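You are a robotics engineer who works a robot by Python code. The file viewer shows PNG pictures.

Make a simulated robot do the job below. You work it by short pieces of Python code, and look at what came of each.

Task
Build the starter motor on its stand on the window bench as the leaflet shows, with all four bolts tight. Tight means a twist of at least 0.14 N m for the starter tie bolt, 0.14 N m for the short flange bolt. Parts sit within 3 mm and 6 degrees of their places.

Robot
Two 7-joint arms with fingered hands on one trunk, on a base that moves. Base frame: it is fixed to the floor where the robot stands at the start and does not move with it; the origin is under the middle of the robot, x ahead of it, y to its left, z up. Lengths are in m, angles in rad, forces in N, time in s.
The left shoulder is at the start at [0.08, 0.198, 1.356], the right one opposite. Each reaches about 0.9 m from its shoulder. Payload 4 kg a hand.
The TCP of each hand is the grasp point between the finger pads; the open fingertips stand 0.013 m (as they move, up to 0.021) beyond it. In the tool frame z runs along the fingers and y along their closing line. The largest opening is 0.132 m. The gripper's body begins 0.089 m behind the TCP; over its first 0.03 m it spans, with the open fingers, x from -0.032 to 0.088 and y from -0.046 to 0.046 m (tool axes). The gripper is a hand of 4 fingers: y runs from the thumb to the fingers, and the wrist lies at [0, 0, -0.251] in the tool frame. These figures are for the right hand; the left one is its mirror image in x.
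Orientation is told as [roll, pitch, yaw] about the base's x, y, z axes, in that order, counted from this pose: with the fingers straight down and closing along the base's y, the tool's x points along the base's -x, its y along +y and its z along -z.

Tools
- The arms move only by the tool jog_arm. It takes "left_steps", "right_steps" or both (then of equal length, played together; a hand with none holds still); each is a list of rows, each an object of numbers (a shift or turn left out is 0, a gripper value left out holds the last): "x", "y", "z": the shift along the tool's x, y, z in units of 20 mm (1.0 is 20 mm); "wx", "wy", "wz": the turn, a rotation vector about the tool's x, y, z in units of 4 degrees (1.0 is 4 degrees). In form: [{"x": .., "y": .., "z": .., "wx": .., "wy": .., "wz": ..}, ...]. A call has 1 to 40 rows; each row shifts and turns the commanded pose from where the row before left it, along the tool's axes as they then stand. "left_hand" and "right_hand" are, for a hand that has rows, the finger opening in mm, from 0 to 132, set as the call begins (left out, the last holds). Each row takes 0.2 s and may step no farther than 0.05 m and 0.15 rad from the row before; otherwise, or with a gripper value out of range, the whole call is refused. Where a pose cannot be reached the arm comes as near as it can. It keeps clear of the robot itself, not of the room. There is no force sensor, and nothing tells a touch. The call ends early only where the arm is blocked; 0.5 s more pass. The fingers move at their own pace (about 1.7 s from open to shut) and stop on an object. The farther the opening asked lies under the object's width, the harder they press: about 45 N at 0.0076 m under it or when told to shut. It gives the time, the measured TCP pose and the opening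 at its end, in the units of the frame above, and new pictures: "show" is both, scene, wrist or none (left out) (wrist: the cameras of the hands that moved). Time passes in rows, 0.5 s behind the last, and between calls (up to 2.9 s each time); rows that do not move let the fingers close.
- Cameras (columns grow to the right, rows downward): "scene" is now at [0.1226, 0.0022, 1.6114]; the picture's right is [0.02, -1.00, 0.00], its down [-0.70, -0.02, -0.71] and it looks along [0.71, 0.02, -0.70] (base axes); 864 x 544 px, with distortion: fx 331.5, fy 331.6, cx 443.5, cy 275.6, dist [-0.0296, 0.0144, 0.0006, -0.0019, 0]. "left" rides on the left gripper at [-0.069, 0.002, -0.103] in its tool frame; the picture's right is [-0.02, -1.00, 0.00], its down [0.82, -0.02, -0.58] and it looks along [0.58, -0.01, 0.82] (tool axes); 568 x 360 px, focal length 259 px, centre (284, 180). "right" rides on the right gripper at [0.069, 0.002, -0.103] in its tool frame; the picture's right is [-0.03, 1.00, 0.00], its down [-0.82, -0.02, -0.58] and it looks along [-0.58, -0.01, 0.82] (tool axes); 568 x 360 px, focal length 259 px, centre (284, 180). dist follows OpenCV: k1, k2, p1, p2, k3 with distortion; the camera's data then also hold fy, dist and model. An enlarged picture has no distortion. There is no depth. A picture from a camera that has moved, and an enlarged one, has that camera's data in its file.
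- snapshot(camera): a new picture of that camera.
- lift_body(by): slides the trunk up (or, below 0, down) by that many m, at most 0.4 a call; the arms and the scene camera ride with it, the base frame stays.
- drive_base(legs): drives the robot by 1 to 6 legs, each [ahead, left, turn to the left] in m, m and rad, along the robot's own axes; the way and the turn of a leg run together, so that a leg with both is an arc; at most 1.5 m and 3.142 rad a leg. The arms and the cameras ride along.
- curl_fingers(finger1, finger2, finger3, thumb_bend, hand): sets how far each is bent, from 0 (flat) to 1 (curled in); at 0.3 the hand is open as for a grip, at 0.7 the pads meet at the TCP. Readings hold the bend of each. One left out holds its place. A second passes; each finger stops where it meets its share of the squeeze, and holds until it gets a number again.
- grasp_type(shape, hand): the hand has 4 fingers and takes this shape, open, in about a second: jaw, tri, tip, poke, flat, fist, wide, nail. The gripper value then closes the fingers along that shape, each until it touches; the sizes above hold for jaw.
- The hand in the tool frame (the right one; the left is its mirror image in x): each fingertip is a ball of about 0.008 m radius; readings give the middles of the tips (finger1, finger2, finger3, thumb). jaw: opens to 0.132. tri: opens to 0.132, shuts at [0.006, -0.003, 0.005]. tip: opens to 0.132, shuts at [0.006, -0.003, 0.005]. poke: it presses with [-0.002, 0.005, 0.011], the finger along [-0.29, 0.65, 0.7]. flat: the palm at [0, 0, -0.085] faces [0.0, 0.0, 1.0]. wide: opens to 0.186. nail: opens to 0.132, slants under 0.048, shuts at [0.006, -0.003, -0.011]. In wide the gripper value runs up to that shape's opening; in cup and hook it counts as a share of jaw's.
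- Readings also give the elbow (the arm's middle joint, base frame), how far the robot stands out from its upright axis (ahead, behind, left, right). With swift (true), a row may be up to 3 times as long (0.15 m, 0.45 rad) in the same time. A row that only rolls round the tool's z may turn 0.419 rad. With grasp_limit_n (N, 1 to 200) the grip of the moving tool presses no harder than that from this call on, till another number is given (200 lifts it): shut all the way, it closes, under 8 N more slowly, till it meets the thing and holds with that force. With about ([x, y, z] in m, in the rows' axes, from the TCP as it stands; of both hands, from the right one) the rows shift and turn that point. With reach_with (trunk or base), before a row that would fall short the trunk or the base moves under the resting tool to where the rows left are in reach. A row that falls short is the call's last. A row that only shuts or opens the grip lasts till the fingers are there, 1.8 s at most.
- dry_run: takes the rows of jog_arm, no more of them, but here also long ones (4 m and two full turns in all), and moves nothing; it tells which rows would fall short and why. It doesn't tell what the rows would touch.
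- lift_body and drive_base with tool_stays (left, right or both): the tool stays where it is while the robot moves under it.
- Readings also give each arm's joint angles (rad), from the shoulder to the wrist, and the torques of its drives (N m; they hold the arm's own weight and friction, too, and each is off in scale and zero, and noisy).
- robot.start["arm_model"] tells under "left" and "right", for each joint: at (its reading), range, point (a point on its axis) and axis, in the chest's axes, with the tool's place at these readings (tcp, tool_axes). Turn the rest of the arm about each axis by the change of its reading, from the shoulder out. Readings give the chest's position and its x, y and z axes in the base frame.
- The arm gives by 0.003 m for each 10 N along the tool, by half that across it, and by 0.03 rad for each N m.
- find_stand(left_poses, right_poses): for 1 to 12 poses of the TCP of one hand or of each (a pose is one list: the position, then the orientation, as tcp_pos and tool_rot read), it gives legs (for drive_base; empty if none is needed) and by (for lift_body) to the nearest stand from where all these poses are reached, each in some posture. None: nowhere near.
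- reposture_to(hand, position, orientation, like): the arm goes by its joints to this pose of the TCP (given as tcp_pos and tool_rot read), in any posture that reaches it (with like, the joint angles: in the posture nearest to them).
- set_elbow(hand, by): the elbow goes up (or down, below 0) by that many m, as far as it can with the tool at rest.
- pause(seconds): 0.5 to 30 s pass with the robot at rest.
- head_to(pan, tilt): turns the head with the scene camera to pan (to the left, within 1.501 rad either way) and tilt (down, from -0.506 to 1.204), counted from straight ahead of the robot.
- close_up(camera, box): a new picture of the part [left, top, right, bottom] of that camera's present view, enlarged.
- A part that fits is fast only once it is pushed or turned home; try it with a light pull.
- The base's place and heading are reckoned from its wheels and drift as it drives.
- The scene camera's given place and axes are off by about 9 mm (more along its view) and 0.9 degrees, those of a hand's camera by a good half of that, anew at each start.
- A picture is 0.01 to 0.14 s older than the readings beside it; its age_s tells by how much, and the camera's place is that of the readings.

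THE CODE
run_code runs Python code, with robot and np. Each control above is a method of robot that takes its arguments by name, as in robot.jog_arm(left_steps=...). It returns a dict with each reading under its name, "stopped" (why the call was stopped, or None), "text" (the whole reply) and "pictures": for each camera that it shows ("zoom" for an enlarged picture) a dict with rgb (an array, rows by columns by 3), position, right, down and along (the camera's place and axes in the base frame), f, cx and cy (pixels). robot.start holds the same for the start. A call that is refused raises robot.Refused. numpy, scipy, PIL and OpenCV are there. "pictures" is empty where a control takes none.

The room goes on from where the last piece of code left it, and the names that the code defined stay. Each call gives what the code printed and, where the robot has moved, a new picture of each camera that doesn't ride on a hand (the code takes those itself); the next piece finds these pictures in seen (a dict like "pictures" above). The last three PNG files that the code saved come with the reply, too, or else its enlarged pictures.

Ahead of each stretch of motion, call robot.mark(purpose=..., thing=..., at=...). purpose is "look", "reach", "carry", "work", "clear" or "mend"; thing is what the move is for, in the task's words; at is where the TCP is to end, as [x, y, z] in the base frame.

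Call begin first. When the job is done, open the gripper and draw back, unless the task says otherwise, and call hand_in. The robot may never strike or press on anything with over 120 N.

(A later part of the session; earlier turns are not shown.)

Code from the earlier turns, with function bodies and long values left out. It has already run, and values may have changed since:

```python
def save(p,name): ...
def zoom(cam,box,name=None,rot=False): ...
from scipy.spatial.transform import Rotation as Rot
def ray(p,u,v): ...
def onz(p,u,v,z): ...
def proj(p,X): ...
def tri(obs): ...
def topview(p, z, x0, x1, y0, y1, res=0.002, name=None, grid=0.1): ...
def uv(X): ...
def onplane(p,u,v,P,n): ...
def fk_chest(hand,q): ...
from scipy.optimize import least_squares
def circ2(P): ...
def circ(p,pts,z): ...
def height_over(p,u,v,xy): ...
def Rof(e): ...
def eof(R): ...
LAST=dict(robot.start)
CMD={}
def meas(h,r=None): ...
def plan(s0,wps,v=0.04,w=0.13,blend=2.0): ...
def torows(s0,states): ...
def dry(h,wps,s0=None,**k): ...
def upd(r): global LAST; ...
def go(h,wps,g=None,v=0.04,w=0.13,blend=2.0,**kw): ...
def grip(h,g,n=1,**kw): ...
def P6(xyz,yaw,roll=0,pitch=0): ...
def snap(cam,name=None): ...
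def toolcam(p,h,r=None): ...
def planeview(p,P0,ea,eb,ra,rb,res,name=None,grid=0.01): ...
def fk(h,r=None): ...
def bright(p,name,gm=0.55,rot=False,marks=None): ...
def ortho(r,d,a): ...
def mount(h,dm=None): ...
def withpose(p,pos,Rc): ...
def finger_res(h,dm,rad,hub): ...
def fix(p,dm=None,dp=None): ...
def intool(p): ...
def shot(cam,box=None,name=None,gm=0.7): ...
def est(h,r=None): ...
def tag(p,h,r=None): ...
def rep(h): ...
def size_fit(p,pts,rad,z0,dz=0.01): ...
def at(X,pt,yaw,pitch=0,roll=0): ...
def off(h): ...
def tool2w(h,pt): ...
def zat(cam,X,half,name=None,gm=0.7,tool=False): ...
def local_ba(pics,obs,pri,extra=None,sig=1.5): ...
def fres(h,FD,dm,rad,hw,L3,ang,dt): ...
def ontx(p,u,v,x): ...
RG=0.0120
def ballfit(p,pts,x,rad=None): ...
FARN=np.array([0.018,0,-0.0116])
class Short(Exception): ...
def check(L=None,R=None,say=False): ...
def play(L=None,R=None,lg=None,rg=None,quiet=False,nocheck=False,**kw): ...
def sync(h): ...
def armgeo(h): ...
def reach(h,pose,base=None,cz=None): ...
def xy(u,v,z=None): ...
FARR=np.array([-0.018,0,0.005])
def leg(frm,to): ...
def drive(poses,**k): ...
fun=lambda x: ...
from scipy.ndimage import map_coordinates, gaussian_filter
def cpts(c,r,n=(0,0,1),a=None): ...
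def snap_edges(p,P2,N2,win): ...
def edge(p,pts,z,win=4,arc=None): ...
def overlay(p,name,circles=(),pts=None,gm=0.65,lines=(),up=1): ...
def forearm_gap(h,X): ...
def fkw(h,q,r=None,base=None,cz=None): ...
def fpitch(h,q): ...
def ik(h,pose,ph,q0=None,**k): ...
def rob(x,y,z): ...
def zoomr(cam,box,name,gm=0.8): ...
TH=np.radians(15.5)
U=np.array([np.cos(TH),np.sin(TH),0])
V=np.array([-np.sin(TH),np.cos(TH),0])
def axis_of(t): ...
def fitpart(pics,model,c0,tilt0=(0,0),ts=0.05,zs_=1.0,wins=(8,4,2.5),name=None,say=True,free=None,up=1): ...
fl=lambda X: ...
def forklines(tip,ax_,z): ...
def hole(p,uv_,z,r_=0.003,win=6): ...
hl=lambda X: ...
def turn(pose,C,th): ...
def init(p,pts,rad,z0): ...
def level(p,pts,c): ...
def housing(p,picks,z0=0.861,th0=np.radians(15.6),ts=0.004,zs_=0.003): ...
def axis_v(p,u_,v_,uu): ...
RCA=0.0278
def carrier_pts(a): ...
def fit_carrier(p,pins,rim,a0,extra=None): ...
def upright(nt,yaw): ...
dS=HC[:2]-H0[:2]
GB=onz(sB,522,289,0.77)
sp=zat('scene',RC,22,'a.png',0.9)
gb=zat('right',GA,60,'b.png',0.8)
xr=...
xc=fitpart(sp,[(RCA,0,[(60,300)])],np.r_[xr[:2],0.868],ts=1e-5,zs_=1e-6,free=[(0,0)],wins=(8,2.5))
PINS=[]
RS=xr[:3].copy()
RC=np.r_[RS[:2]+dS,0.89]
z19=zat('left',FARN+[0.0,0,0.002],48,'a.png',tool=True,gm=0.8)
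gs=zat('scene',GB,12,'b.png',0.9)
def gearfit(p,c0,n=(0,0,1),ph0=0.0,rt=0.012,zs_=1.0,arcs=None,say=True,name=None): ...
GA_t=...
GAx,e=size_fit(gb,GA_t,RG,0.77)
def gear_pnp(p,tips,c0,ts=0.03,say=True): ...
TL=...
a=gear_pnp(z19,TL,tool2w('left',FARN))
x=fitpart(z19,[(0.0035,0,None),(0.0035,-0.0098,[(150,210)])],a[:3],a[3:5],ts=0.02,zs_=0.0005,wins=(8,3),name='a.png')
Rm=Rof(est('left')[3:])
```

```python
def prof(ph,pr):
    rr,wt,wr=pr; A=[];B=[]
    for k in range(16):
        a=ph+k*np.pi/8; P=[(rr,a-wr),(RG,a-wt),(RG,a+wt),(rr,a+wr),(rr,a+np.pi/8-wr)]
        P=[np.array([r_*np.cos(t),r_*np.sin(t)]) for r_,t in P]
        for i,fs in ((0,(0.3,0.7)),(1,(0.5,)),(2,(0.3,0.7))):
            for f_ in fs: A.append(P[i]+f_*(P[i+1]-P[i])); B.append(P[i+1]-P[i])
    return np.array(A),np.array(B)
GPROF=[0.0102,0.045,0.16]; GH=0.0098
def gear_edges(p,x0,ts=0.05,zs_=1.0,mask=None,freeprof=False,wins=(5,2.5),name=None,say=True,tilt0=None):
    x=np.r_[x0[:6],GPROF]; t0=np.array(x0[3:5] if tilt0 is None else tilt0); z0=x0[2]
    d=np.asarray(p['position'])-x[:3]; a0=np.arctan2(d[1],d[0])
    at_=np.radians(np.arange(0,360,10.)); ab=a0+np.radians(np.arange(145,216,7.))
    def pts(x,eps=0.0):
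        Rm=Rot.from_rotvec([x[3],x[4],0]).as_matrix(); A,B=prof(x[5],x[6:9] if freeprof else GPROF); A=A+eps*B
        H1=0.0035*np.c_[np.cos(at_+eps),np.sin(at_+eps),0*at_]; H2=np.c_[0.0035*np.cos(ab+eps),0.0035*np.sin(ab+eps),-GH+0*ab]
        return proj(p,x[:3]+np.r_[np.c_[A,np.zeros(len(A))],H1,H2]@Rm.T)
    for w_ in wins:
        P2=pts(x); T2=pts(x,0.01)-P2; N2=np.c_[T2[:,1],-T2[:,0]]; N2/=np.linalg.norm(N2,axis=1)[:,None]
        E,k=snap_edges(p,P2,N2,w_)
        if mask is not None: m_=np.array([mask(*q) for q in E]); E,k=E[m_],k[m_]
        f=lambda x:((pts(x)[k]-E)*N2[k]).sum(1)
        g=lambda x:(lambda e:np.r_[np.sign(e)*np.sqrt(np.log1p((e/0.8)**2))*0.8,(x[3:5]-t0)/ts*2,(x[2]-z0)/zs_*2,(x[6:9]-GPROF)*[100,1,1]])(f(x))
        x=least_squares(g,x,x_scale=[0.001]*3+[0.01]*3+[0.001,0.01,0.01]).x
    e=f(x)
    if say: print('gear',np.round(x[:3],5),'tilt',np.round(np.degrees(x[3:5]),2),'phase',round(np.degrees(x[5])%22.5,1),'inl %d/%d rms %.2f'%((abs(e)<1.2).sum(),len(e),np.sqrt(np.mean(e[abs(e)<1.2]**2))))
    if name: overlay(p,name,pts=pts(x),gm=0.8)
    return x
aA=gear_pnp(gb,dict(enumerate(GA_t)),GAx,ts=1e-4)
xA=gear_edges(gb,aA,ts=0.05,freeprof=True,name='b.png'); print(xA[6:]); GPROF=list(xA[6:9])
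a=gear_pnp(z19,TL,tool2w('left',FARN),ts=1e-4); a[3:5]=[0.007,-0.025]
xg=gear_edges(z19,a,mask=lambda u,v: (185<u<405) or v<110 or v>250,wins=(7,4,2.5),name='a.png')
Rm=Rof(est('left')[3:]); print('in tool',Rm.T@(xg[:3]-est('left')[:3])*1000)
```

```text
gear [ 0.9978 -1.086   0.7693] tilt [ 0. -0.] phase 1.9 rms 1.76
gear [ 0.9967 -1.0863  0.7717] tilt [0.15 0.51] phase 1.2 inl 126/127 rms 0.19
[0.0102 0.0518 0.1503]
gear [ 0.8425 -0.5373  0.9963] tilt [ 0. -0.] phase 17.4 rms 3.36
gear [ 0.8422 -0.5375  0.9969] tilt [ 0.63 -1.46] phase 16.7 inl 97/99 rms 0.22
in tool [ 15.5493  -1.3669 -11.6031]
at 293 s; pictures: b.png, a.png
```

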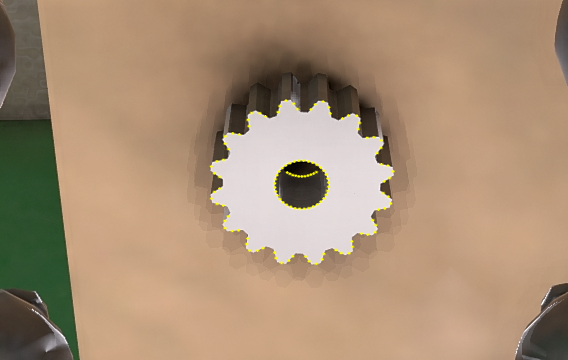

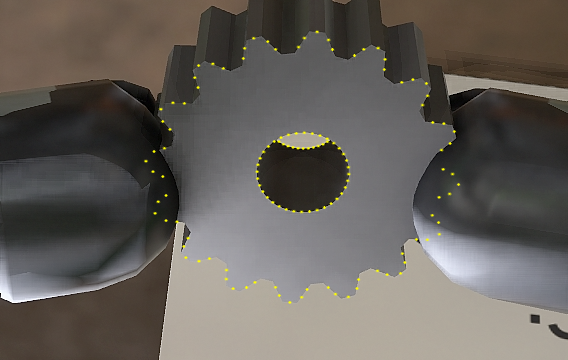

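```python
RG=0.01212; GPROF[0]*=1.01; GH=0.0099
xg=gear_edges(z19,xg,mask=lambda u,v: (185<u<405) or v<110 or v>250,wins=(2.5,))
Rm=Rof(est('left')[3:]); GT=Rm.T@(xg[:3]-est('left')[:3]); GN=Rm.T@axis_of(xg[3:5]); GPH=xg[5]-est('left')[5]; print(GT*1000)
aa=np.linspace(0,2*np.pi,1440,endpoint=False); P2=proj(sp,cpts(np.r_[RS[:2],0.882],0.0304,a=aa))
I=map_coordinates(np.asarray(sp['rgb']).astype(float).mean(2),[P2[:,1],P2[:,0]],order=1)
for Z in (42,43,44,45,46): c_=np.sum((I-I.mean())*np.exp(1j*Z*aa)); print(Z,round(abs(c_)),np.degrees(np.angle(c_))/Z)
ZR=44; toothph=np.angle(np.sum((I-I.mean())*np.exp(1j*ZR*aa)))/ZR; gapph=toothph+np.pi/ZR
def mesh_yaw(pin,gph,yaw0):
    th=np.arctan2(pin[1],pin[0]); beta=(gapph-th+np.pi/ZR)%(2*np.pi/ZR)-np.pi/ZR
    want=th+beta*ZR/16; return yaw0+(want-(gph+yaw0)+np.pi/16)%(np.pi/8)-np.pi/16
yg=mesh_yaw(PINS[1],GPH,CMD['left'][5]); ro,pi_=upright(GN,yg); print(np.degrees([yg,ro,pi_]))
GBt=GT-GH*GN
pinw=np.r_[RC[:2],0]+PINS[1]
robot.mark(purpose='carry',thing='planet gear',at=list(at(np.r_[pinw[:2],0.891],GBt,yg,pi_,ro)[:3]))
r=go('left',[at(np.r_[pinw[:2],0.945],GBt,yg,pi_,ro),(at(np.r_[pinw[:2],0.918],GBt,yg,pi_,ro),0.012)],v=0.03)
la=zat('left',np.r_[pinw[:2],0.889]-0.008*V,110,'a.png',0.8)
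```

```text
gear [ 0.8428 -0.5373  0.9959] tilt [ 0.67 -1.56] phase 16.7 inl 97/99 rms 0.41
[ 16.2973  -1.3706 -10.7632]
42 25426 -0.11811777982350748
43 4905 0.2819447940782305
44 6834 -3.8855793397040244
45 3184 1.4504616304987874
46 747 0.17276238783845185
[-158.1085   -0.0161  -10.7673]
left t 296.6 pos [ 0.8043 -0.7257  0.919 ] rot [-0.0019 -0.1922 -2.7602] err mm [ 4.2  0.9 -1.4] mrad [-2. -4. -1.] grip 0.0073
   q [-0.597, -0.485, 1.358, 0.909, 1.11, -2.492, 0.154] tq [0.29, 7.89, 13.73, 6.19, 0.28, 0.0, 0.07] elbow [0.5555, -0.6062, 1.1353] chest z 1.3659
at 297 s; pictures: scene, a.png
```

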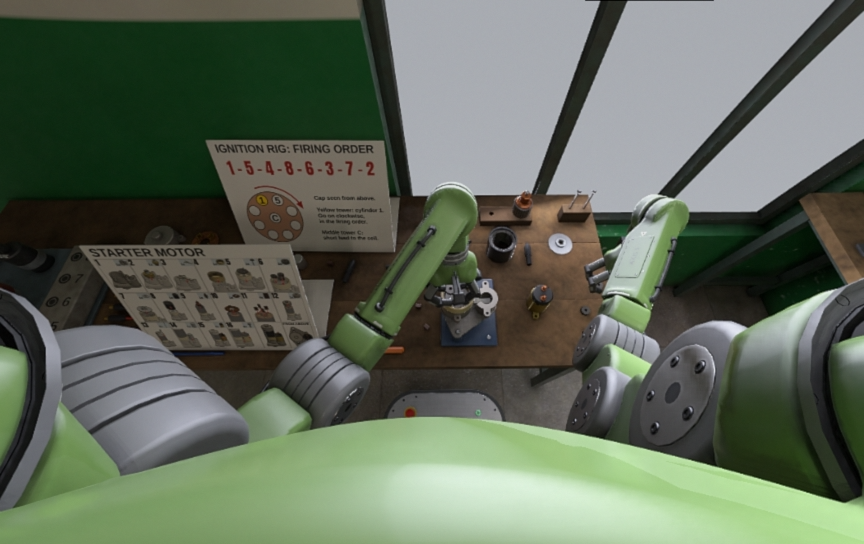

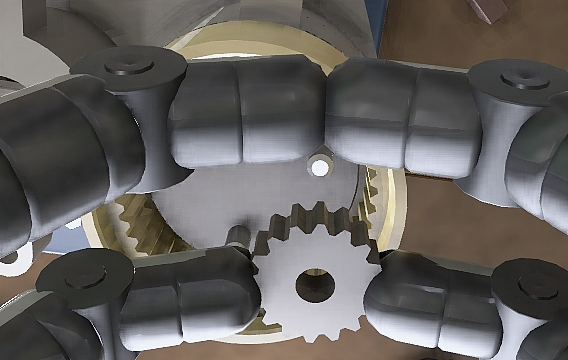

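```python
ZR=42; toothph=np.angle(np.sum((I-I.mean())*np.exp(1j*ZR*aa)))/ZR; gapph=toothph+np.pi/ZR
x0=init(la,[(170,42),(250,19),(330,40),(404,180),(405,225),(88,225),(100,252),(250,343)],0.038,0.89); print(x0)
xr=fitpart(la,[(0.038,0,[(-32,30),(85,110),(-115,-95),(172,186)])],x0,ts=1e-5,wins=(4,2.5),name='a.png')
lb=shot('left',[255,125,325,169])
pz=hole(lb,proj(lb,onz(la,320,165,xr[2]-0.011)),xr[2]-0.011,0.002,5); print('pin',pz,'rel ring',(uv(pz[:3])-uv(xr[:3]))*1000,uv(PINS[1])*1000)
print('gear bottom',tool2w('left',GBt))
lf1=shot('scene',[215,270,325,355],'b.png',0.9)
```

```text
[ 0.8254 -0.7329  0.8893]
fit [ 0.825  -0.7333  0.8883] tilt deg [-0. -0.] free [] inliers 18/29 rms 0.56
pin [ 0.8161 -0.7184  0.8773  0.     -0.      0.002 ] rel ring [ -4.5428  16.6416 -11.    ] [ -8.1575  16.7927 879.    ]
gear bottom [ 0.8205 -0.7177  0.9165]
at 300 s; pictures: a.png, b.png
```

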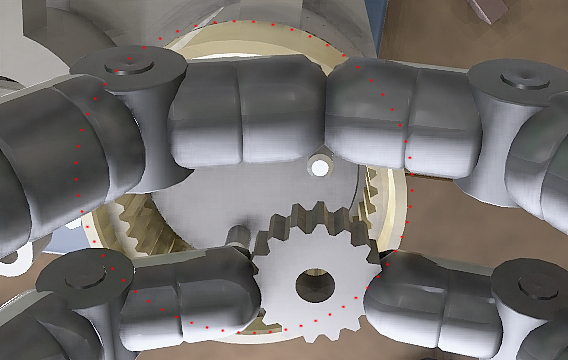

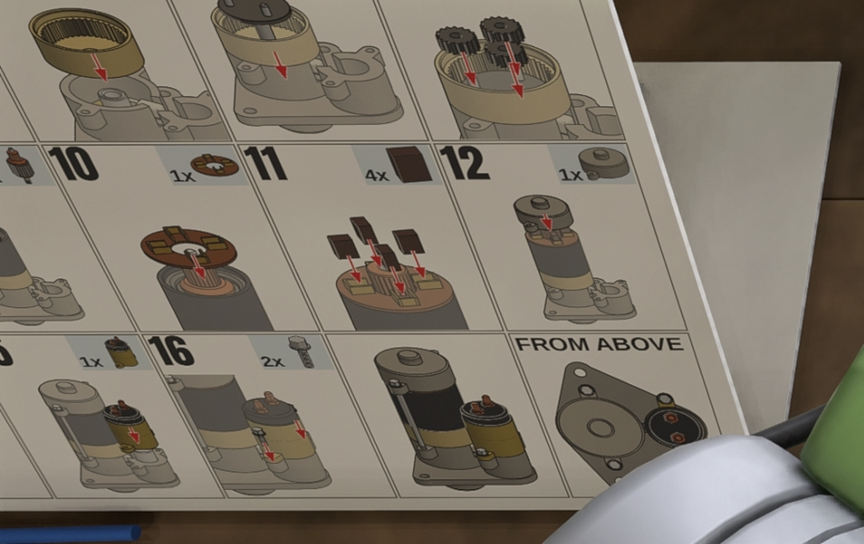

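```python
l1=shot('left',[165,70,335,178],'a.png',0.9); l2=shot('left',[165,140,335,248],'b.png',0.9)
print(LAST['left_tcp_pos'],est('left'),fk('left')[0])
```

```text
[0.8058, -0.7246, 0.9194] [ 0.8043 -0.7257  0.919  -0.0019 -0.1922 -2.7602] [ 0.8038 -0.726   0.9188]
at 302 s; pictures: a.png, b.png
```

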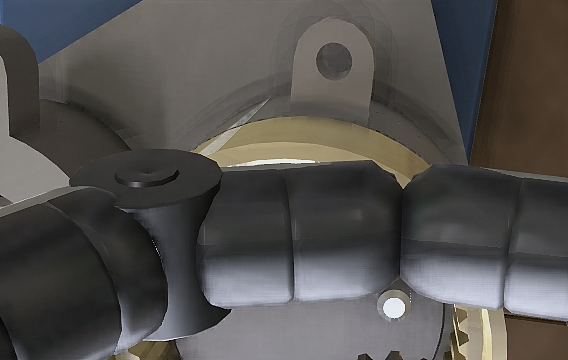

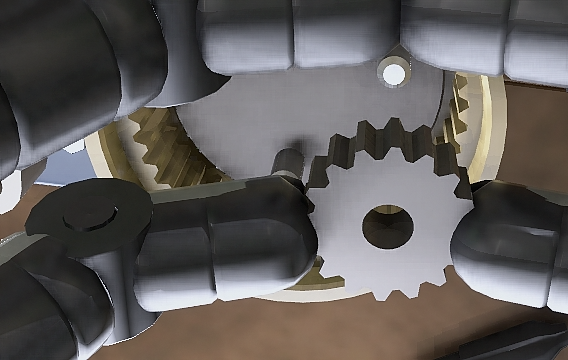

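```python
def fit_picks(obs,rad,c0):
    f=lambda a:[np.linalg.norm(onz(p,u,v,a[2])[:2]-a[:2])-rad for p,u,v in obs]
    s=least_squares(f,c0,x_scale=0.001); print('picks',np.round(s.x,5),np.round(s.fun*1000,2)); return s.x
x0=fit_picks([(l1,u,v) for u,v in [(215,153),(285,142),(350,150),(400,176)]]+[(l2,u,v) for u,v in [(507,110),(503,160),(85,140),(95,172),(310,303),(260,300),(355,294)]],0.03805,RC)
xr=fitpart([l2,l1],[(0.03805,0,[(-20,25),(85,110),(-122,-100),(168,195)])],x0,ts=1e-5,wins=(2.5,2),name='a.png')
eh=hole(l1,(334,61),xr[2]-0.030); print('ear rel ring',(uv(eh[:3])-uv(xr[:3]))*1000)
pz=hole(lb,proj(lb,onz(l2,394,74,xr[2]-0.011)),xr[2]-0.011,0.002,3); print('pin',pz,'rel ring',(uv(pz[:3])-uv(xr[:3]))*1000,uv(PINS[1])*1000)
z19=zat('left',FARN+[0.0,0,0.002],48,None,tool=True)
xg=gear_edges(z19,np.r_[tool2w('left',GT),0,0,GPH+est('left')[5]],mask=lambda u,v: (185<u<405) or v<110 or v>250,wins=(4,2.5))
gbot=xg[:3]-GH*axis_of(xg[3:5]); print('bottom',gbot,'pin - gear',(pz[:3]-gbot)*1000)
```

```text
picks [ 0.8291 -0.7322  0.8871] [-0.    0.07  0.31 -0.39 -0.08  0.25 -0.15 -0.01  0.17  0.36 -0.55]
fit [ 0.829  -0.7323  0.887 ] tilt deg [ 0. -0.] free [] inliers 29/33 rms 0.39
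ear rel ring [-48.2431   0.2599 -30.    ]
pin [ 0.8169 -0.718   0.876   0.     -0.      0.002 ] rel ring [ -7.8214  17.0244 -11.    ] [ -8.1575  16.7927 879.    ]
gear [ 0.8206 -0.7177  0.9264] tilt [ 0.   -0.01] phase 18.2 inl 98/99 rms 0.34
bottom [ 0.8206 -0.7177  0.9165] pin - gear [ -3.6374  -0.302  -40.4568]
at 304 s; pictures: a.png
```

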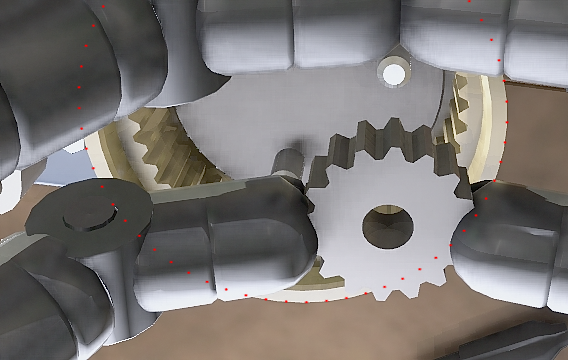

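```python
Rm=Rof(est('left')[3:]); GT=Rm.T@(xg[:3]-est('left')[:3]); GN=Rm.T@axis_of(xg[3:5]); GPH=xg[5]-est('left')[5]; GBt=GT-GH*GN
pinrel=np.r_[(pz[:2]-xr[:2])*0.5+PINS[1][:2]*0.5,0]
yg=mesh_yaw(PINS[1],GPH,CMD['left'][5]); ro,pi_=upright(GN,yg); print(np.degrees([yg,ro,pi_]))
o=off('left'); RL=xr[:3].copy()
r=go('left',[at(RL+pinrel+[0,0,0.014],GBt,yg,pi_,ro)-o,(at(RL+pinrel+[0,0,0.0035],GBt,yg,pi_,ro)-o,0.005)],v=0.007,w=0.05)
l2=shot('left',[150,135,350,262],None); l1=shot('left',[165,70,335,178],'b.png',0.9)
overlay(l2,'a.png',circles=[(RL,0.03805)],gm=0.9); print(tool2w('left',GBt)-RL-pinrel)
```

```text
[-153.8978   -0.1144  -11.0203]
left t 307.9 pos [ 0.7996 -0.7279  0.8922] rot [-0.001  -0.1901 -2.6882] err mm [ 2.6  0.3 -2.2] mrad [-1. -2. -3.] grip 0.0073
   q [-0.6, -0.485, 1.274, 0.946, 1.035, -2.379, 0.14] tq [0.48, 6.85, 13.47, 6.35, 0.14, 0.13, -0.03] elbow [0.5509, -0.6064, 1.1259] chest z 1.3659
[-0.0016 -0.0006  0.0027]
at 308 s; pictures: scene, b.png, a.png
```

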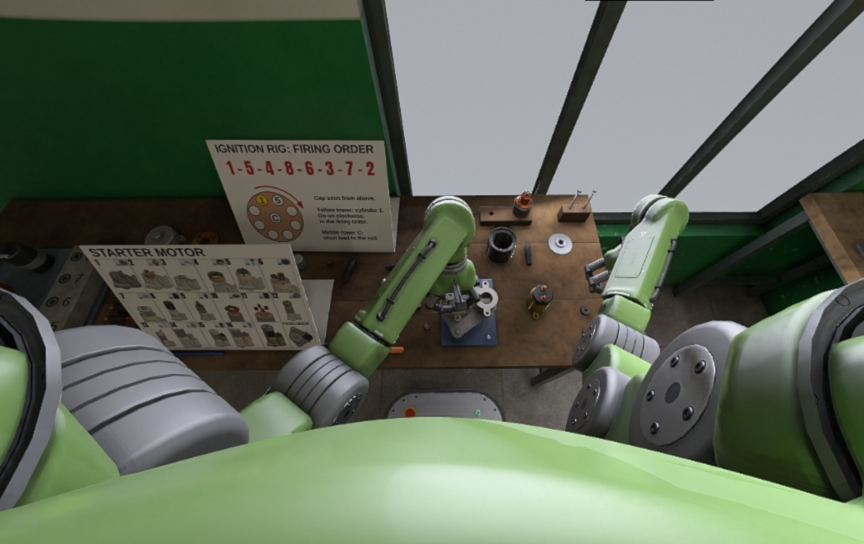

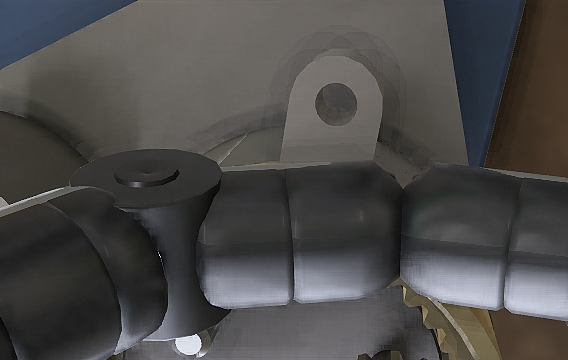

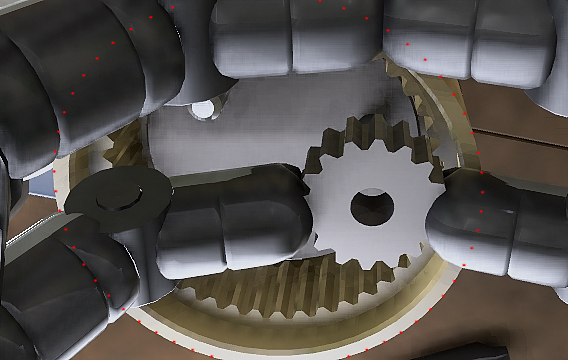

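```python
xr=fitpart([l2],[(0.03805,0,[(62,80),(130,215),(-100,-85)])],RL,ts=1e-5,wins=(4,2.5),name='a.png')
eh=hole(l1,(336,104),xr[2]-0.030); print('ear rel ring',(uv(eh[:3])-uv(xr[:3]))*1000)
lb=shot('left',[200,150,250,182],'b.png',1.0)
p2=onz(l2,203,109,xr[2]-0.011); print('pin2 rel ring',(uv(p2)-uv(xr[:3]))*1000,uv(PINS[2])*1000)
print('pin - gear',(xr[:3]+pinrel-tool2w('left',GBt))*1000, 'by pin2',(p2+PINS[1]-PINS[2]-tool2w('left',GBt))*1000,'by ear',(eh[:3]+0.04824*U-0.00026*V+pinrel-tool2w('left',GBt))*1000)
ss=zat('scene',RC,30,'c.png',0.8)
```

```text
fit [ 0.8295 -0.7322  0.8867] tilt deg [-0.  0.] free [] inliers 16/21 rms 0.32
ear rel ring [-48.8608   0.1055 -30.    ]
pin2 rel ring [-10.6393 -15.4984 -11.    ] [-10.6683 -15.472  879.    ]
pin - gear [ 2.0093  0.7374 -2.9823] by pin2 [  1.9134   0.5631 -13.9823] by ear [  1.4524   0.4226 -32.9823]
at 311 s; pictures: a.png, b.png, c.png
```

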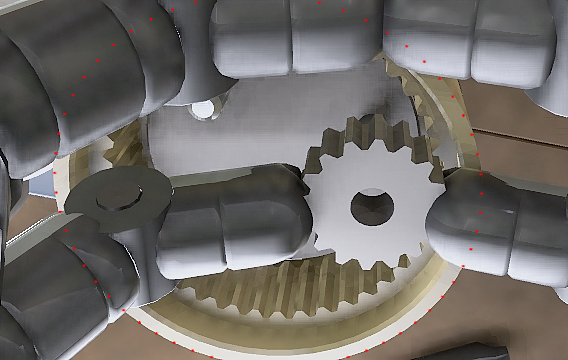

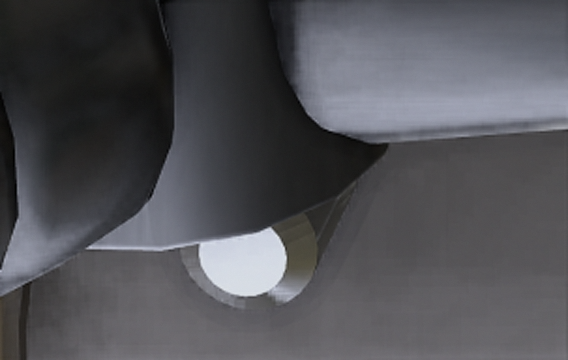

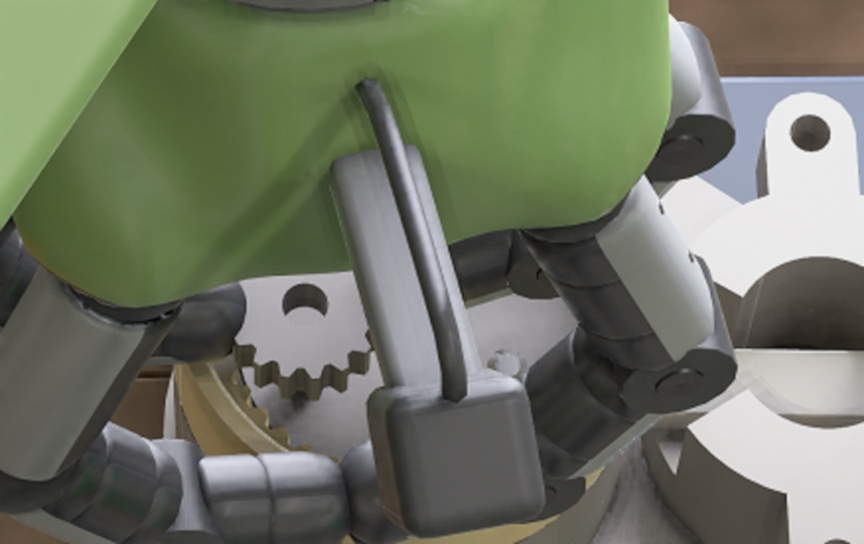

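```python
def scene_check(q,zg):
    ss=zat('scene',RC,30,None); g_=hole(ss,q,zg,0.0035,5); return ss,g_[:3]
g_=hole(ss,(305,301),0.9029,0.0035,4); print('scene pin - gear',(RS[:2]+PINS[1][:2]-g_[:2])*1000,'pin2',(onz(ss,507,362,0.879)[:2]-RS[:2]-PINS[2][:2])*1000)
t=CMD['left']+[0.0018,0.0006,-0.0022,0,0,0]
r=go('left',[t],v=0.002,blend=1)
l2=shot('left',[150,135,350,262],None); l1=shot('left',[165,70,335,178],None)
xr=fitpart([l2],[(0.03805,0,[(62,80),(130,215),(-100,-85)])],xr[:3],ts=1e-5,wins=(4,2.5),name='a.png')
eh=hole(l1,proj(l1,eh[:3]),xr[2]-0.030)
print('pin - gear',(xr[:3]+pinrel-tool2w('left',GBt))*1000,'by ear',(eh[:3]+0.04824*U-0.00026*V+pinrel-tool2w('left',GBt))*1000)
ss=zat('scene',RC,30,'c.png',0.8)
```

```text
scene pin - gear [ 1.2327 -0.0674] pin2 [0.4621 0.1016]
left t 314.1 pos [ 0.802  -0.7279  0.8907] rot [-0.0002 -0.1883 -2.6896] err mm [ 3.2 -0.3 -1.5] mrad [ 0. -0. -4.] grip 0.0073
   q [-0.597, -0.473, 1.265, 0.941, 1.03, -2.374, 0.131] tq [-0.01, 7.24, 12.84, 6.44, 0.17, 0.06, 0.05] elbow [0.553, -0.6056, 1.1237] chest z 1.3659
fit [ 0.8307 -0.7325  0.8858] tilt deg [-0.  0.] free [] inliers 19/21 rms 0.31
pin - gear [ 0.7889  0.4914 -2.5187] by ear [ -0.7355  -0.209  -32.5187]
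at 315 s; pictures: scene, a.png, c.png
```

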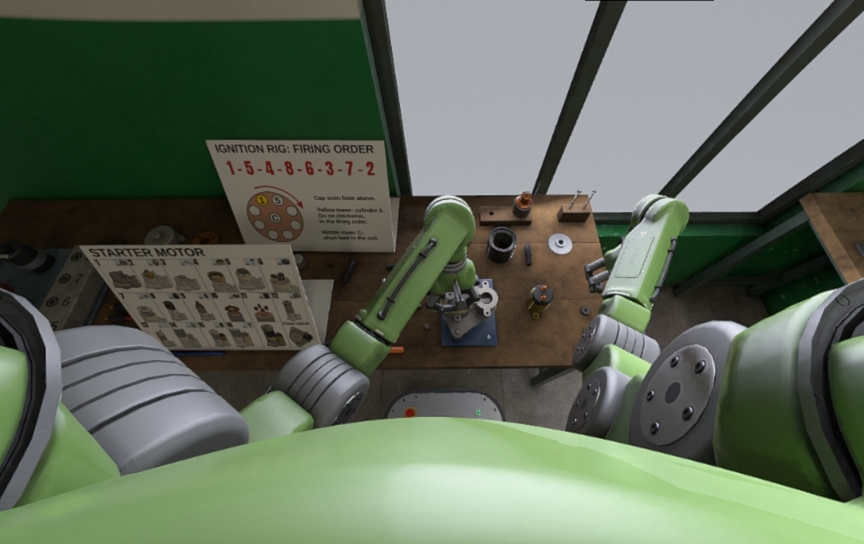

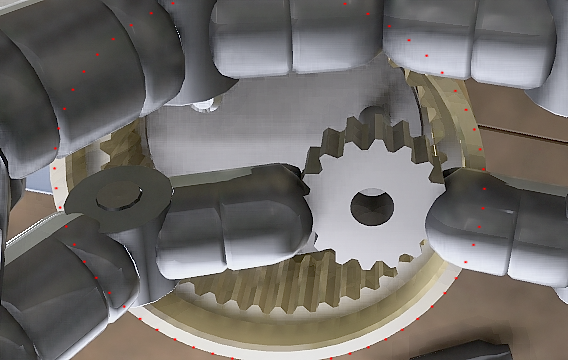

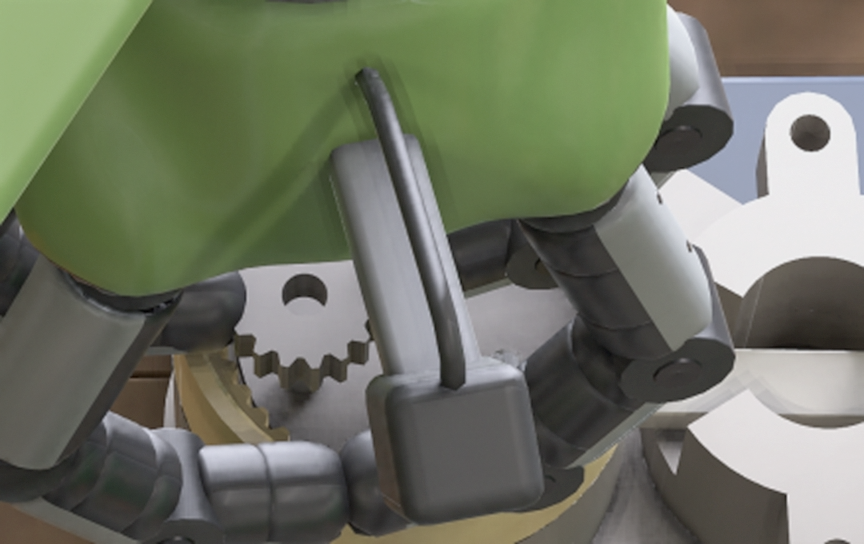

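```python
r=go('left',[CMD['left']+[0,-0.0002,-0.001,0,0,0]],v=0.002,blend=1)
robot.mark(purpose='clear',thing='planet gear',at=list(CMD['left'][:3]+[0,0,0.04]))
r=grip('left',40,n=1,grasp_limit_n=200,quiet=True)
r=go('left',[CMD['left']+[0,0,0.02,0,0,0]],v=0.01); print(r['left_fingertips'])
l2=shot('left',[170,90,370,217],'a.png',0.8)
```

```text
left t 317.8 pos [ 0.8023 -0.7276  0.8909] rot [-0.0006 -0.1873 -2.6894] err mm [ 3.5  0.2 -0.3] mrad [-0.  1. -4.] grip 0.0073
   q [-0.597, -0.473, 1.265, 0.942, 1.028, -2.374, 0.131] tq [0.33, 7.09, 12.16, 5.9, 0.18, 0.21, 0.0] elbow [0.553, -0.6056, 1.1237] chest z 1.3659
left t 320.3 pos [ 0.8028 -0.7271  0.9097] rot [ 0.0003 -0.1877 -2.6889] err mm [ 4.1  0.7 -1.5] mrad [ 1.  0. -4.] grip 0.0403
   q [-0.595, -0.496, 1.339, 0.922, 1.072, -2.431, 0.176] tq [0.07, 6.48, 13.07, 5.93, 0.28, -0.02, 0.09] elbow [0.5502, -0.607, 1.1355] chest z 1.3659
[[-0.0176, 0.0281, -0.0101], [0.0181, 0.0277, -0.0107], [0.018, -0.0294, -0.0104], [-0.0177, -0.0282, -0.0102]]
at 320 s; pictures: scene, a.png
```

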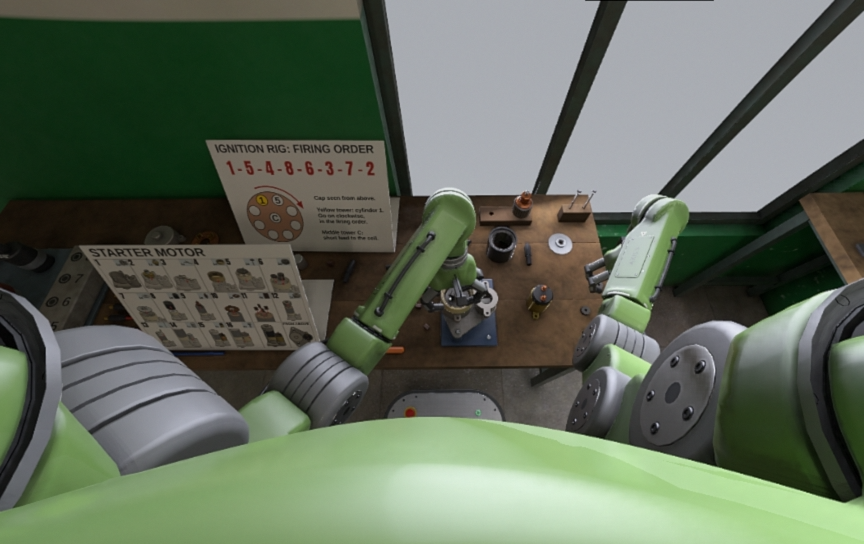

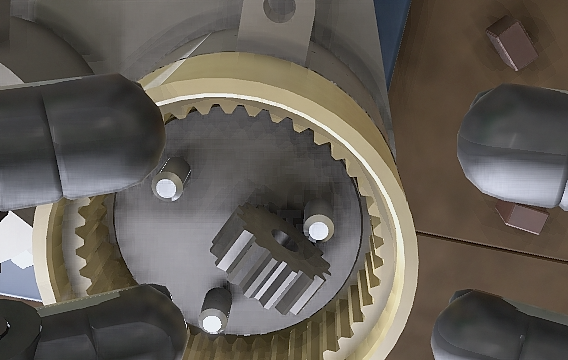

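```python
m1=shot('left',[232,150,302,210],'a.png',0.6)
ss=zat('scene',RC,24,'b.png',0.7)
xr=fitpart([l2],[(0.03805,0,[(-30,110),(-110,-85)]),(0.0353,0,[(-30,110)])],RL,ts=1e-5,wins=(5,2.5),name='c.png')
```

```text
fit [ 0.8291 -0.7326  0.8878] tilt deg [ 0. -0.] free [] inliers 76/89 rms 0.30
at 320 s; pictures: a.png, b.png, c.png
```

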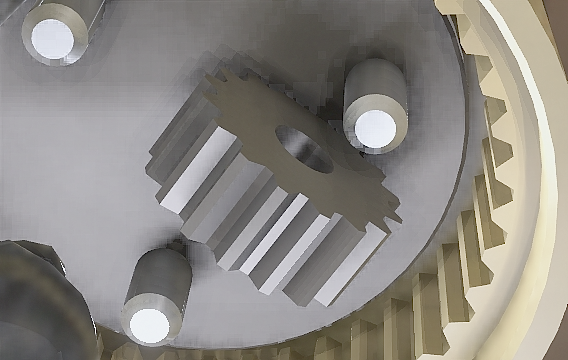

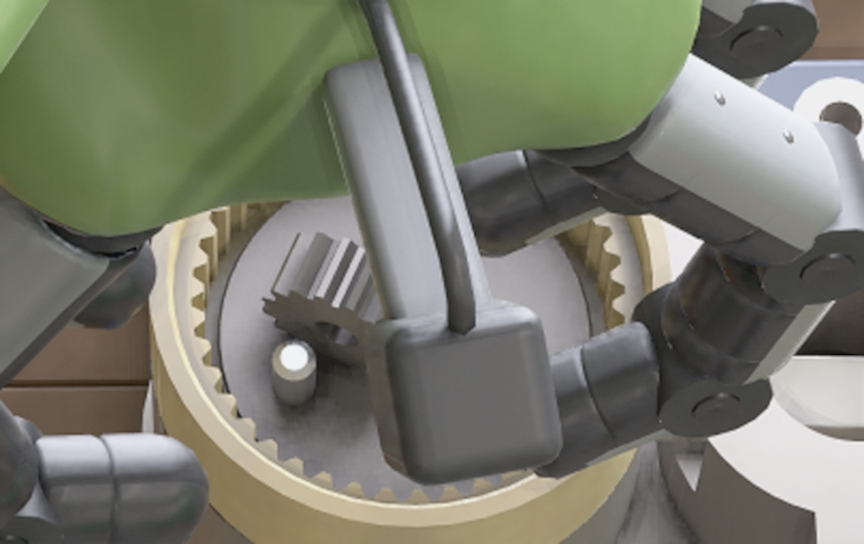

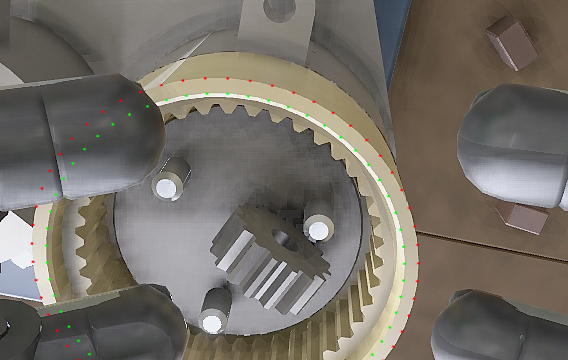

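```python
zp_=xr[2]-0.011
Pm=[onz(m1,*q,zp_) for q in [(150,326),(375,129),(52,38)]]
for P in Pm: print('pin',np.round((uv(P)-uv(xr[:3]))*1000,1))
def standing(p,hole_pts,tips,a0):
    def f(a):
        n=np.array([np.cos(a[3])*np.cos(a[4]),np.sin(a[3])*np.cos(a[4]),np.sin(a[4])]); out=[]
        for q in hole_pts: out.append((np.linalg.norm(onplane(p,*q,a[:3],n)-a[:3])-0.0035)/0.0002)
        for q,d in tips: out.append((np.linalg.norm(onplane(p,*q,a[:3]-n*d,n)-a[:3]+n*d)-RG)/0.0003)
        return np.r_[out,a[4]/0.05]
    s=least_squares(f,a0,x_scale=[0.001]*3+[0.01]*2); print(np.round(s.fun,1)); return s.x
sg=standing(m1,[(276,128),(283,124),(310,139),(332,163),(327,175),(298,160)],[((219,127),0),((238,136),0),((303,194),0),((335,213),0),((370,222),0),((388,232),0),((401,222),0),((207,73),0),((160,202),GH),((178,214),GH),((242,271),GH),((268,295),GH),((304,306),GH),((328,306),GH),((146,170),GH)],np.r_[onz(m1,304,149,zp_),TH+np.radians(150),0])
nS=np.array([np.cos(sg[3]),np.sin(sg[3]),0]); tS=np.cross([0,0,1],nS)
print('face centre rel ring',(uv(sg[:3])-uv(xr[:3]))*1000,'axis from U',np.degrees(sg[3]-TH),'lean',np.degrees(sg[4]))
print('pin1 from face: along',(Pm[1]-sg[:3])@nS*1000,'lateral',(Pm[1]-sg[:3])@tS*1000,'| pin0',(Pm[0]-sg[:3])@nS*1000,(Pm[0]-sg[:3])@tS*1000)
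overlay(m1,'a.png',circles=[(sg[:3],RG,nS),(sg[:3],0.0035,nS),(sg[:3]-GH*nS,RG,nS)],gm=0.6)
```

```text
pin [ 19.1  -1.5 -11. ]
pin [ -7.7  17.1 -11. ]
pin [-10.7 -15.3 -11. ]
[ 0.1  1.8  0.9  0.1  2.8  3.6  3.4 -3.5 -1.6 -1.4 -3.9  0.6 -0.2  0.3  1.2 -3.6 -2.7  3.4  1.5  0.4  0.4 -1. ]
face centre rel ring [ -4.4613  10.6571 -10.3304] axis from U 155.16005153729262 lean -2.760616705712728
pin1 from face: along 5.628450344823836 lateral -4.507997003717391 | pin0 -26.47112976939354 1.1207585396326012
at 320 s; pictures: a.png
```

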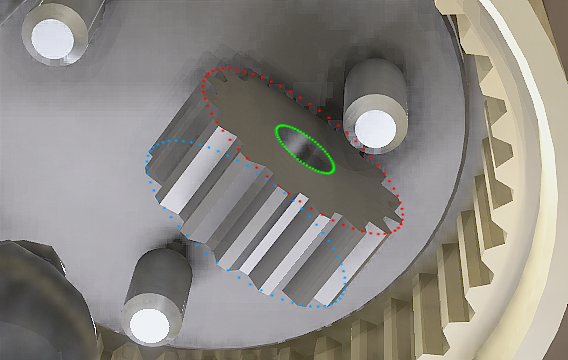

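```python
xA=gear_edges(gb,xA,ts=1e-4,wins=(2.5,)); GAx=xA[:3].copy()
robot.mark(purpose='reach',thing='planet gear',at=list(at(GAx+[0,0,0.007],FARR,TH)[:3]))
r=upd(robot.grasp_type(shape='tip',hand='right'))
o=off('right')*[1,1,1,0,0,0]
r=go('right',[at(GAx+[0,0,0.04],FARR,TH)-o,(at(GAx+[0,0,0.018],FARR,TH)-o,0.004)],g=22,v=0.004,w=0.03); print(r['right_fingertips'])
g1_=zat('right',GAx,60,None)
xA=gear_edges(g1_,np.r_[GAx,0,0,xA[5]],ts=1e-4,wins=(10,5,2.5),name='a.png'); print('in tool',Rof(est('right')[3:]).T@(xA[:3]-est('right')[:3])*1000)
```

```text
gear [ 0.9972 -1.0862  0.7707] tilt [0.15 0.51] phase 1.2 inl 126/127 rms 0.15
right t 324.2 pos [ 0.9805 -1.0921  0.7918] rot [-0.0039  0.0033  0.2659] err mm [-0.4 -1.1 -0.7] mrad [-4.  3. -5.] grip 0.0218
   q [0.579, -0.033, 0.476, 1.187, 2.478, 1.993, 0.337] tq [-1.0, 8.98, 10.46, 5.28, 0.03, -0.09, 0.1] elbow [0.6855, -0.9935, 1.0635] chest z 1.3659
[[0.0182, 0.019, 0.0062], [-0.0179, 0.0192, 0.0049], [-0.018, -0.0193, 0.0044], [0.0182, -0.0185, 0.0047]]
gear [ 0.9978 -1.0874  0.7705] tilt [0. 0.] phase 1.2 inl 115/123 rms 0.24
in tool [-17.9992   0.0591  21.2912]
at 324 s; pictures: scene, a.png
```

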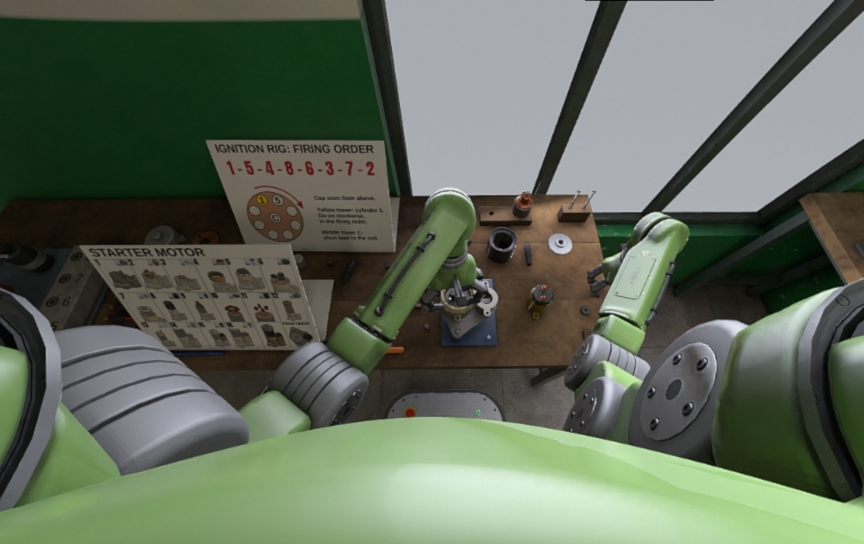

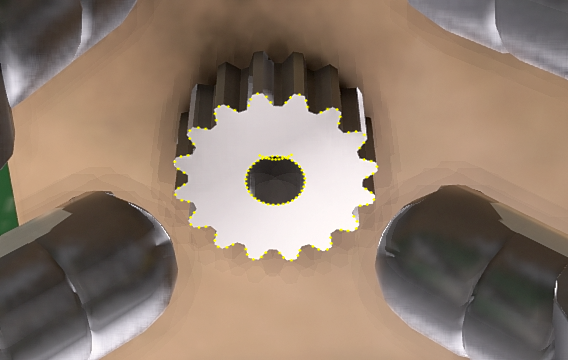

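```python
t=CMD['right']+[0,0,-0.0093,0,0,0]
r=go('right',[t],v=0.004,blend=1.5)
g1_=zat('right',GAx,60,None)
xA=gear_edges(g1_,np.r_[xA[:3],0,0,xA[5]],ts=1e-4,wins=(10,5,2.5),name='a.png'); print('in tool',Rof(est('right')[3:]).T@(xA[:3]-est('right')[:3])*1000)
r=grip('right',0,n=4,grasp_limit_n=5); print(r['right_fingertips'])
g2_=zat('right',GAx,60,'b.png')
r=go('right',[t+[0,0,0.01,0,0,0]],v=0.004,blend=1.5); print(r['right_fingertips'])
g3_=zat('right',GAx+[0,0,0.01],60,'c.png')
```

```text
right t 325.4 pos [ 0.9806 -1.0909  0.7823] rot [-0.0022  0.004   0.2665] err mm [-0.3  0.1 -1. ] mrad [-2.  4. -4.] grip 0.0218
   q [0.578, -0.019, 0.452, 1.169, 2.499, 1.957, 0.356] tq [-0.65, 9.49, 10.31, 5.19, 0.05, -0.04, 0.07] elbow [0.6899, -0.9958, 1.0613] chest z 1.3659
gear [ 0.9979 -1.0865  0.77  ] tilt [0. 0.] phase 1.2 inl 117/120 rms 0.28
in tool [-17.8707  -0.231   12.1804]
right t 327.0 pos [ 0.9804 -1.0901  0.784 ] rot [-0.0034  0.0017  0.2662] err mm [-0.5  1.   0.8] mrad [-3.  2. -4.] grip 0.0011
   q [0.578, -0.023, 0.456, 1.173, 2.498, 1.958, 0.356] tq [-1.07, 8.43, 9.24, 4.48, -0.06, -0.01, 0.03] elbow [0.6902, -0.9941, 1.0604] chest z 1.3664
[[0.018, 0.0054, 0.005], [-0.0178, 0.0122, 0.0058], [-0.0185, -0.013, 0.0057], [0.0177, -0.0073, 0.0051]]
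right t 328.1 pos [ 0.9793 -1.0907  0.7935] rot [-0.0034  0.0035  0.2661] err mm [-1.6  0.3  0.3] mrad [-3.  3. -4.] grip 0.0015
   q [0.579, -0.038, 0.48, 1.192, 2.475, 2.0, 0.333] tq [-1.1, 8.75, 10.83, 5.38, 0.0, 0.16, -0.05] elbow [0.6883, -0.9958, 1.0623] chest z 1.3664
[[0.018, 0.0054, 0.005], [-0.0178, 0.0122, 0.0058], [-0.0185, -0.013, 0.0057], [0.0177, -0.0073, 0.0051]]
at 328 s; pictures: scene, a.png, b.png, c.png
```

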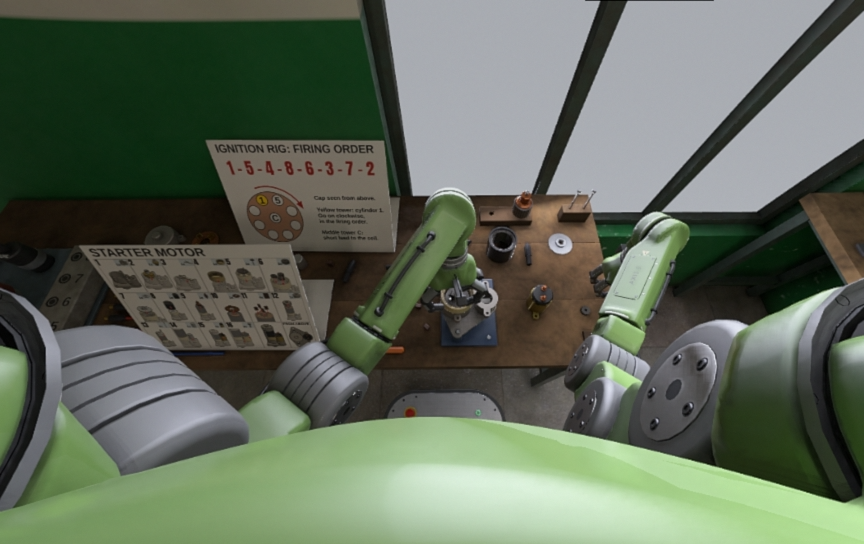

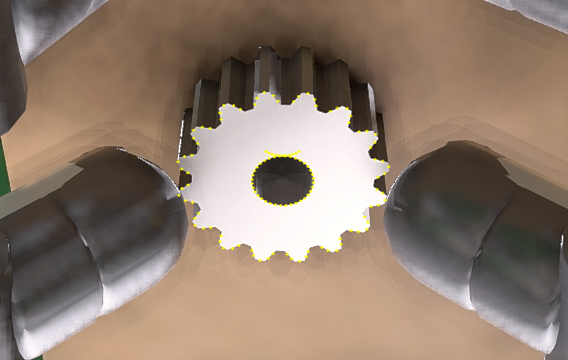

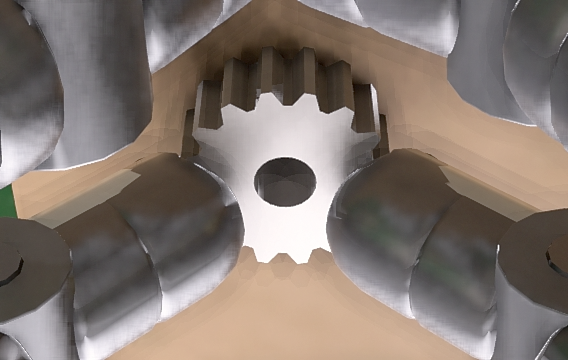

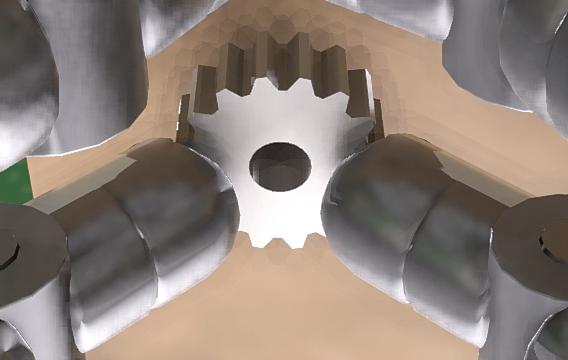

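```python
SGc=sg[:3]-0.5*GH*nS; SGtop=SGc+[0,0,0.0108]; print(SGc)
ys=(sg[3]-np.pi/2)-np.pi; ps=np.radians(-10); print(np.degrees(ys))
NAILL=np.array([0.018,0,0.0145]); NAILR=np.array([-0.018,0,0.0145])
robot.mark(purpose='mend',thing='planet gear',at=list(at(SGtop-[0,0,0.002],NAILL,ys,ps)[:3]))
o=off('left')*[1,1,1,0,0,0]
r=go('left',[(CMD['left']+[0,0,0.012,0.0,0,0.1],0.012),at(SGtop+[0,0,0.03],NAILL,ys,ps)-o],v=0.02,w=0.145,quiet=True)
r=upd(robot.grasp_type(shape='tip',hand='left'))
r=go('left',[at(SGtop+[0,0,0.028],NAILL,ys,ps)-o,(at(SGtop+[0,0,0.012],NAILL,ys,ps)-o,0.004)],g=10,v=0.0004,w=0.03); print(r['left_fingertips'])
m2=zat('left',SGc,70,None)
overlay(m2,'a.png',circles=[(sg[:3],RG,nS),(sg[:3]-GH*nS,RG,nS),(RL+[0,0,0.0005],0.03805)],gm=0.6)
```

```text
[ 0.8268 -0.7243  0.8775]
-99.33994846270738
left t 335.8 pos [ 0.8244 -0.7387  0.9182] rot [-0.0063 -0.1753 -1.7349] err mm [ 3.6  1.5 -0.5] mrad [-6. -1. -1.] grip 0.0107
   q [-0.579, -0.593, 1.433, 0.927, 0.935, -2.168, 0.934] tq [0.16, 5.93, 13.32, 6.47, 0.19, 0.18, 0.04] elbow [0.5385, -0.6029, 1.1425] chest z 1.3664
[[-0.0182, 0.0127, 0.0043], [0.0178, 0.0119, 0.0057], [0.0183, -0.0134, 0.0049], [-0.0188, -0.0126, 0.0051]]
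at 336 s; pictures: scene, a.png
```

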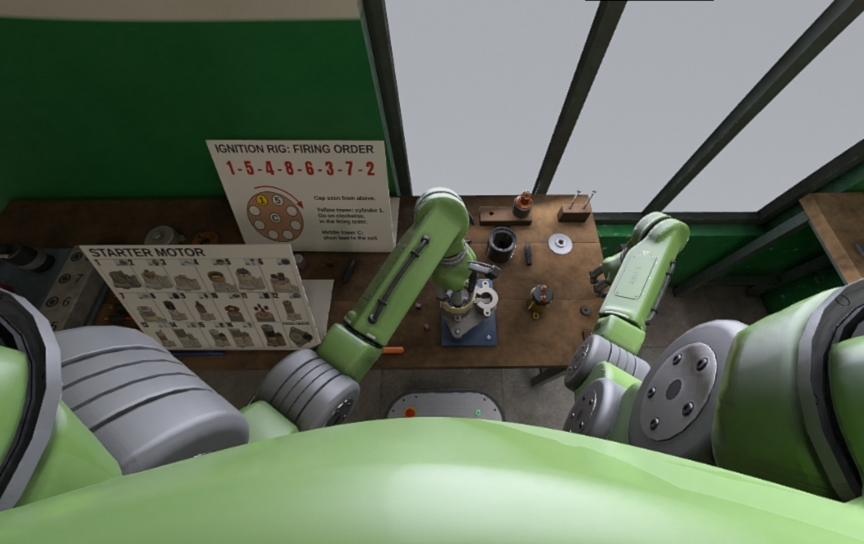

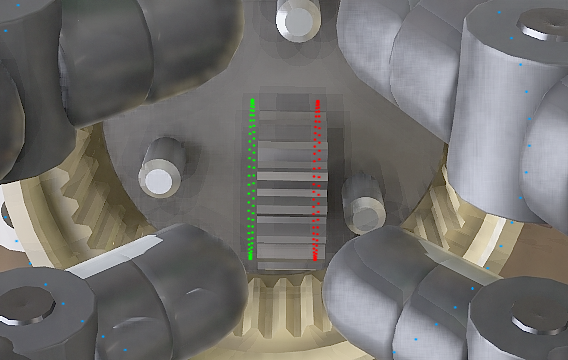

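```python
def by_pins(p,picks,c0,say=True):
    """picks {index:(u,v)} of pin tops -> ring centre at rim height, carrier spin"""
    def f(a):
        out=[]
        for k,q in picks.items():
            th=a[3]+k*2*np.pi/3; out+=list(proj(p,[a[0]+0.0186*np.cos(th),a[1]+0.0186*np.sin(th),a[2]-0.011])-q)
        return np.r_[out,(a[2]-c0[2])/0.003]
    s=least_squares(f,np.r_[c0,TH-0.08],x_scale=[0.001]*3+[0.01])
    if say: print('by pins',np.round(s.x[:3],5),'spin',round(np.degrees(s.x[3]-TH),2),np.round(s.fun,1))
    return s.x
bp=by_pins(m2,{0:(158,181),1:(366,219),2:(298,21)},RL)
bp0=by_pins(m1,{0:(150,326),1:(375,129),2:(52,38)},RL)
SGc2=SGc+bp[:3]-bp0[:3]; SGc2[2]=bp[2]-0.022+0.0108; print(SGc2,'gear sides',[Rof(est('left')[3:]).T@(onz(m2,u_,190,SGc2[2]+0.011)-est('left')[:3])*1000 for u_ in (257,328)])
d=SGc2+[0,0,0.0108-0.0022]-tool2w('left',NAILL); print(d)
t=CMD['left']+np.r_[d,0,0,0]
r=go('left',[t+[0,0,0.006,0,0,0],t],v=0.004,blend=1.5)
m3=zat('left',SGc,70,'a.png',0.6)
```

```text
by pins [ 0.8273 -0.7309  0.8901] spin -4.82 [-0.   0.3 -0.3 -0.4  0.3  0.1  1. ]
by pins [ 0.8285 -0.7326  0.8897] spin -5.0 [-0.6 -0.7  0.7 -0.3 -0.1  0.8  0.9]
[ 0.8256 -0.7226  0.8789] gear sides [array([16.1097,  3.8799, 25.8425]), array([15.9206, -6.1231, 25.9389])]
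[-0.0012  0.0011 -0.0133]
left t 337.1 pos [ 0.823  -0.7384  0.905 ] rot [-0.0061 -0.1752 -1.7349] err mm [ 3.4  0.8 -0.5] mrad [-6. -1. -1.] grip 0.0107
   q [-0.579, -0.588, 1.396, 0.932, 0.909, -2.126, 0.904] tq [-0.11, 6.09, 13.05, 6.73, 0.18, 0.27, 0.02] elbow [0.5384, -0.6017, 1.1403] chest z 1.3664
at 337 s; pictures: scene, a.png
```

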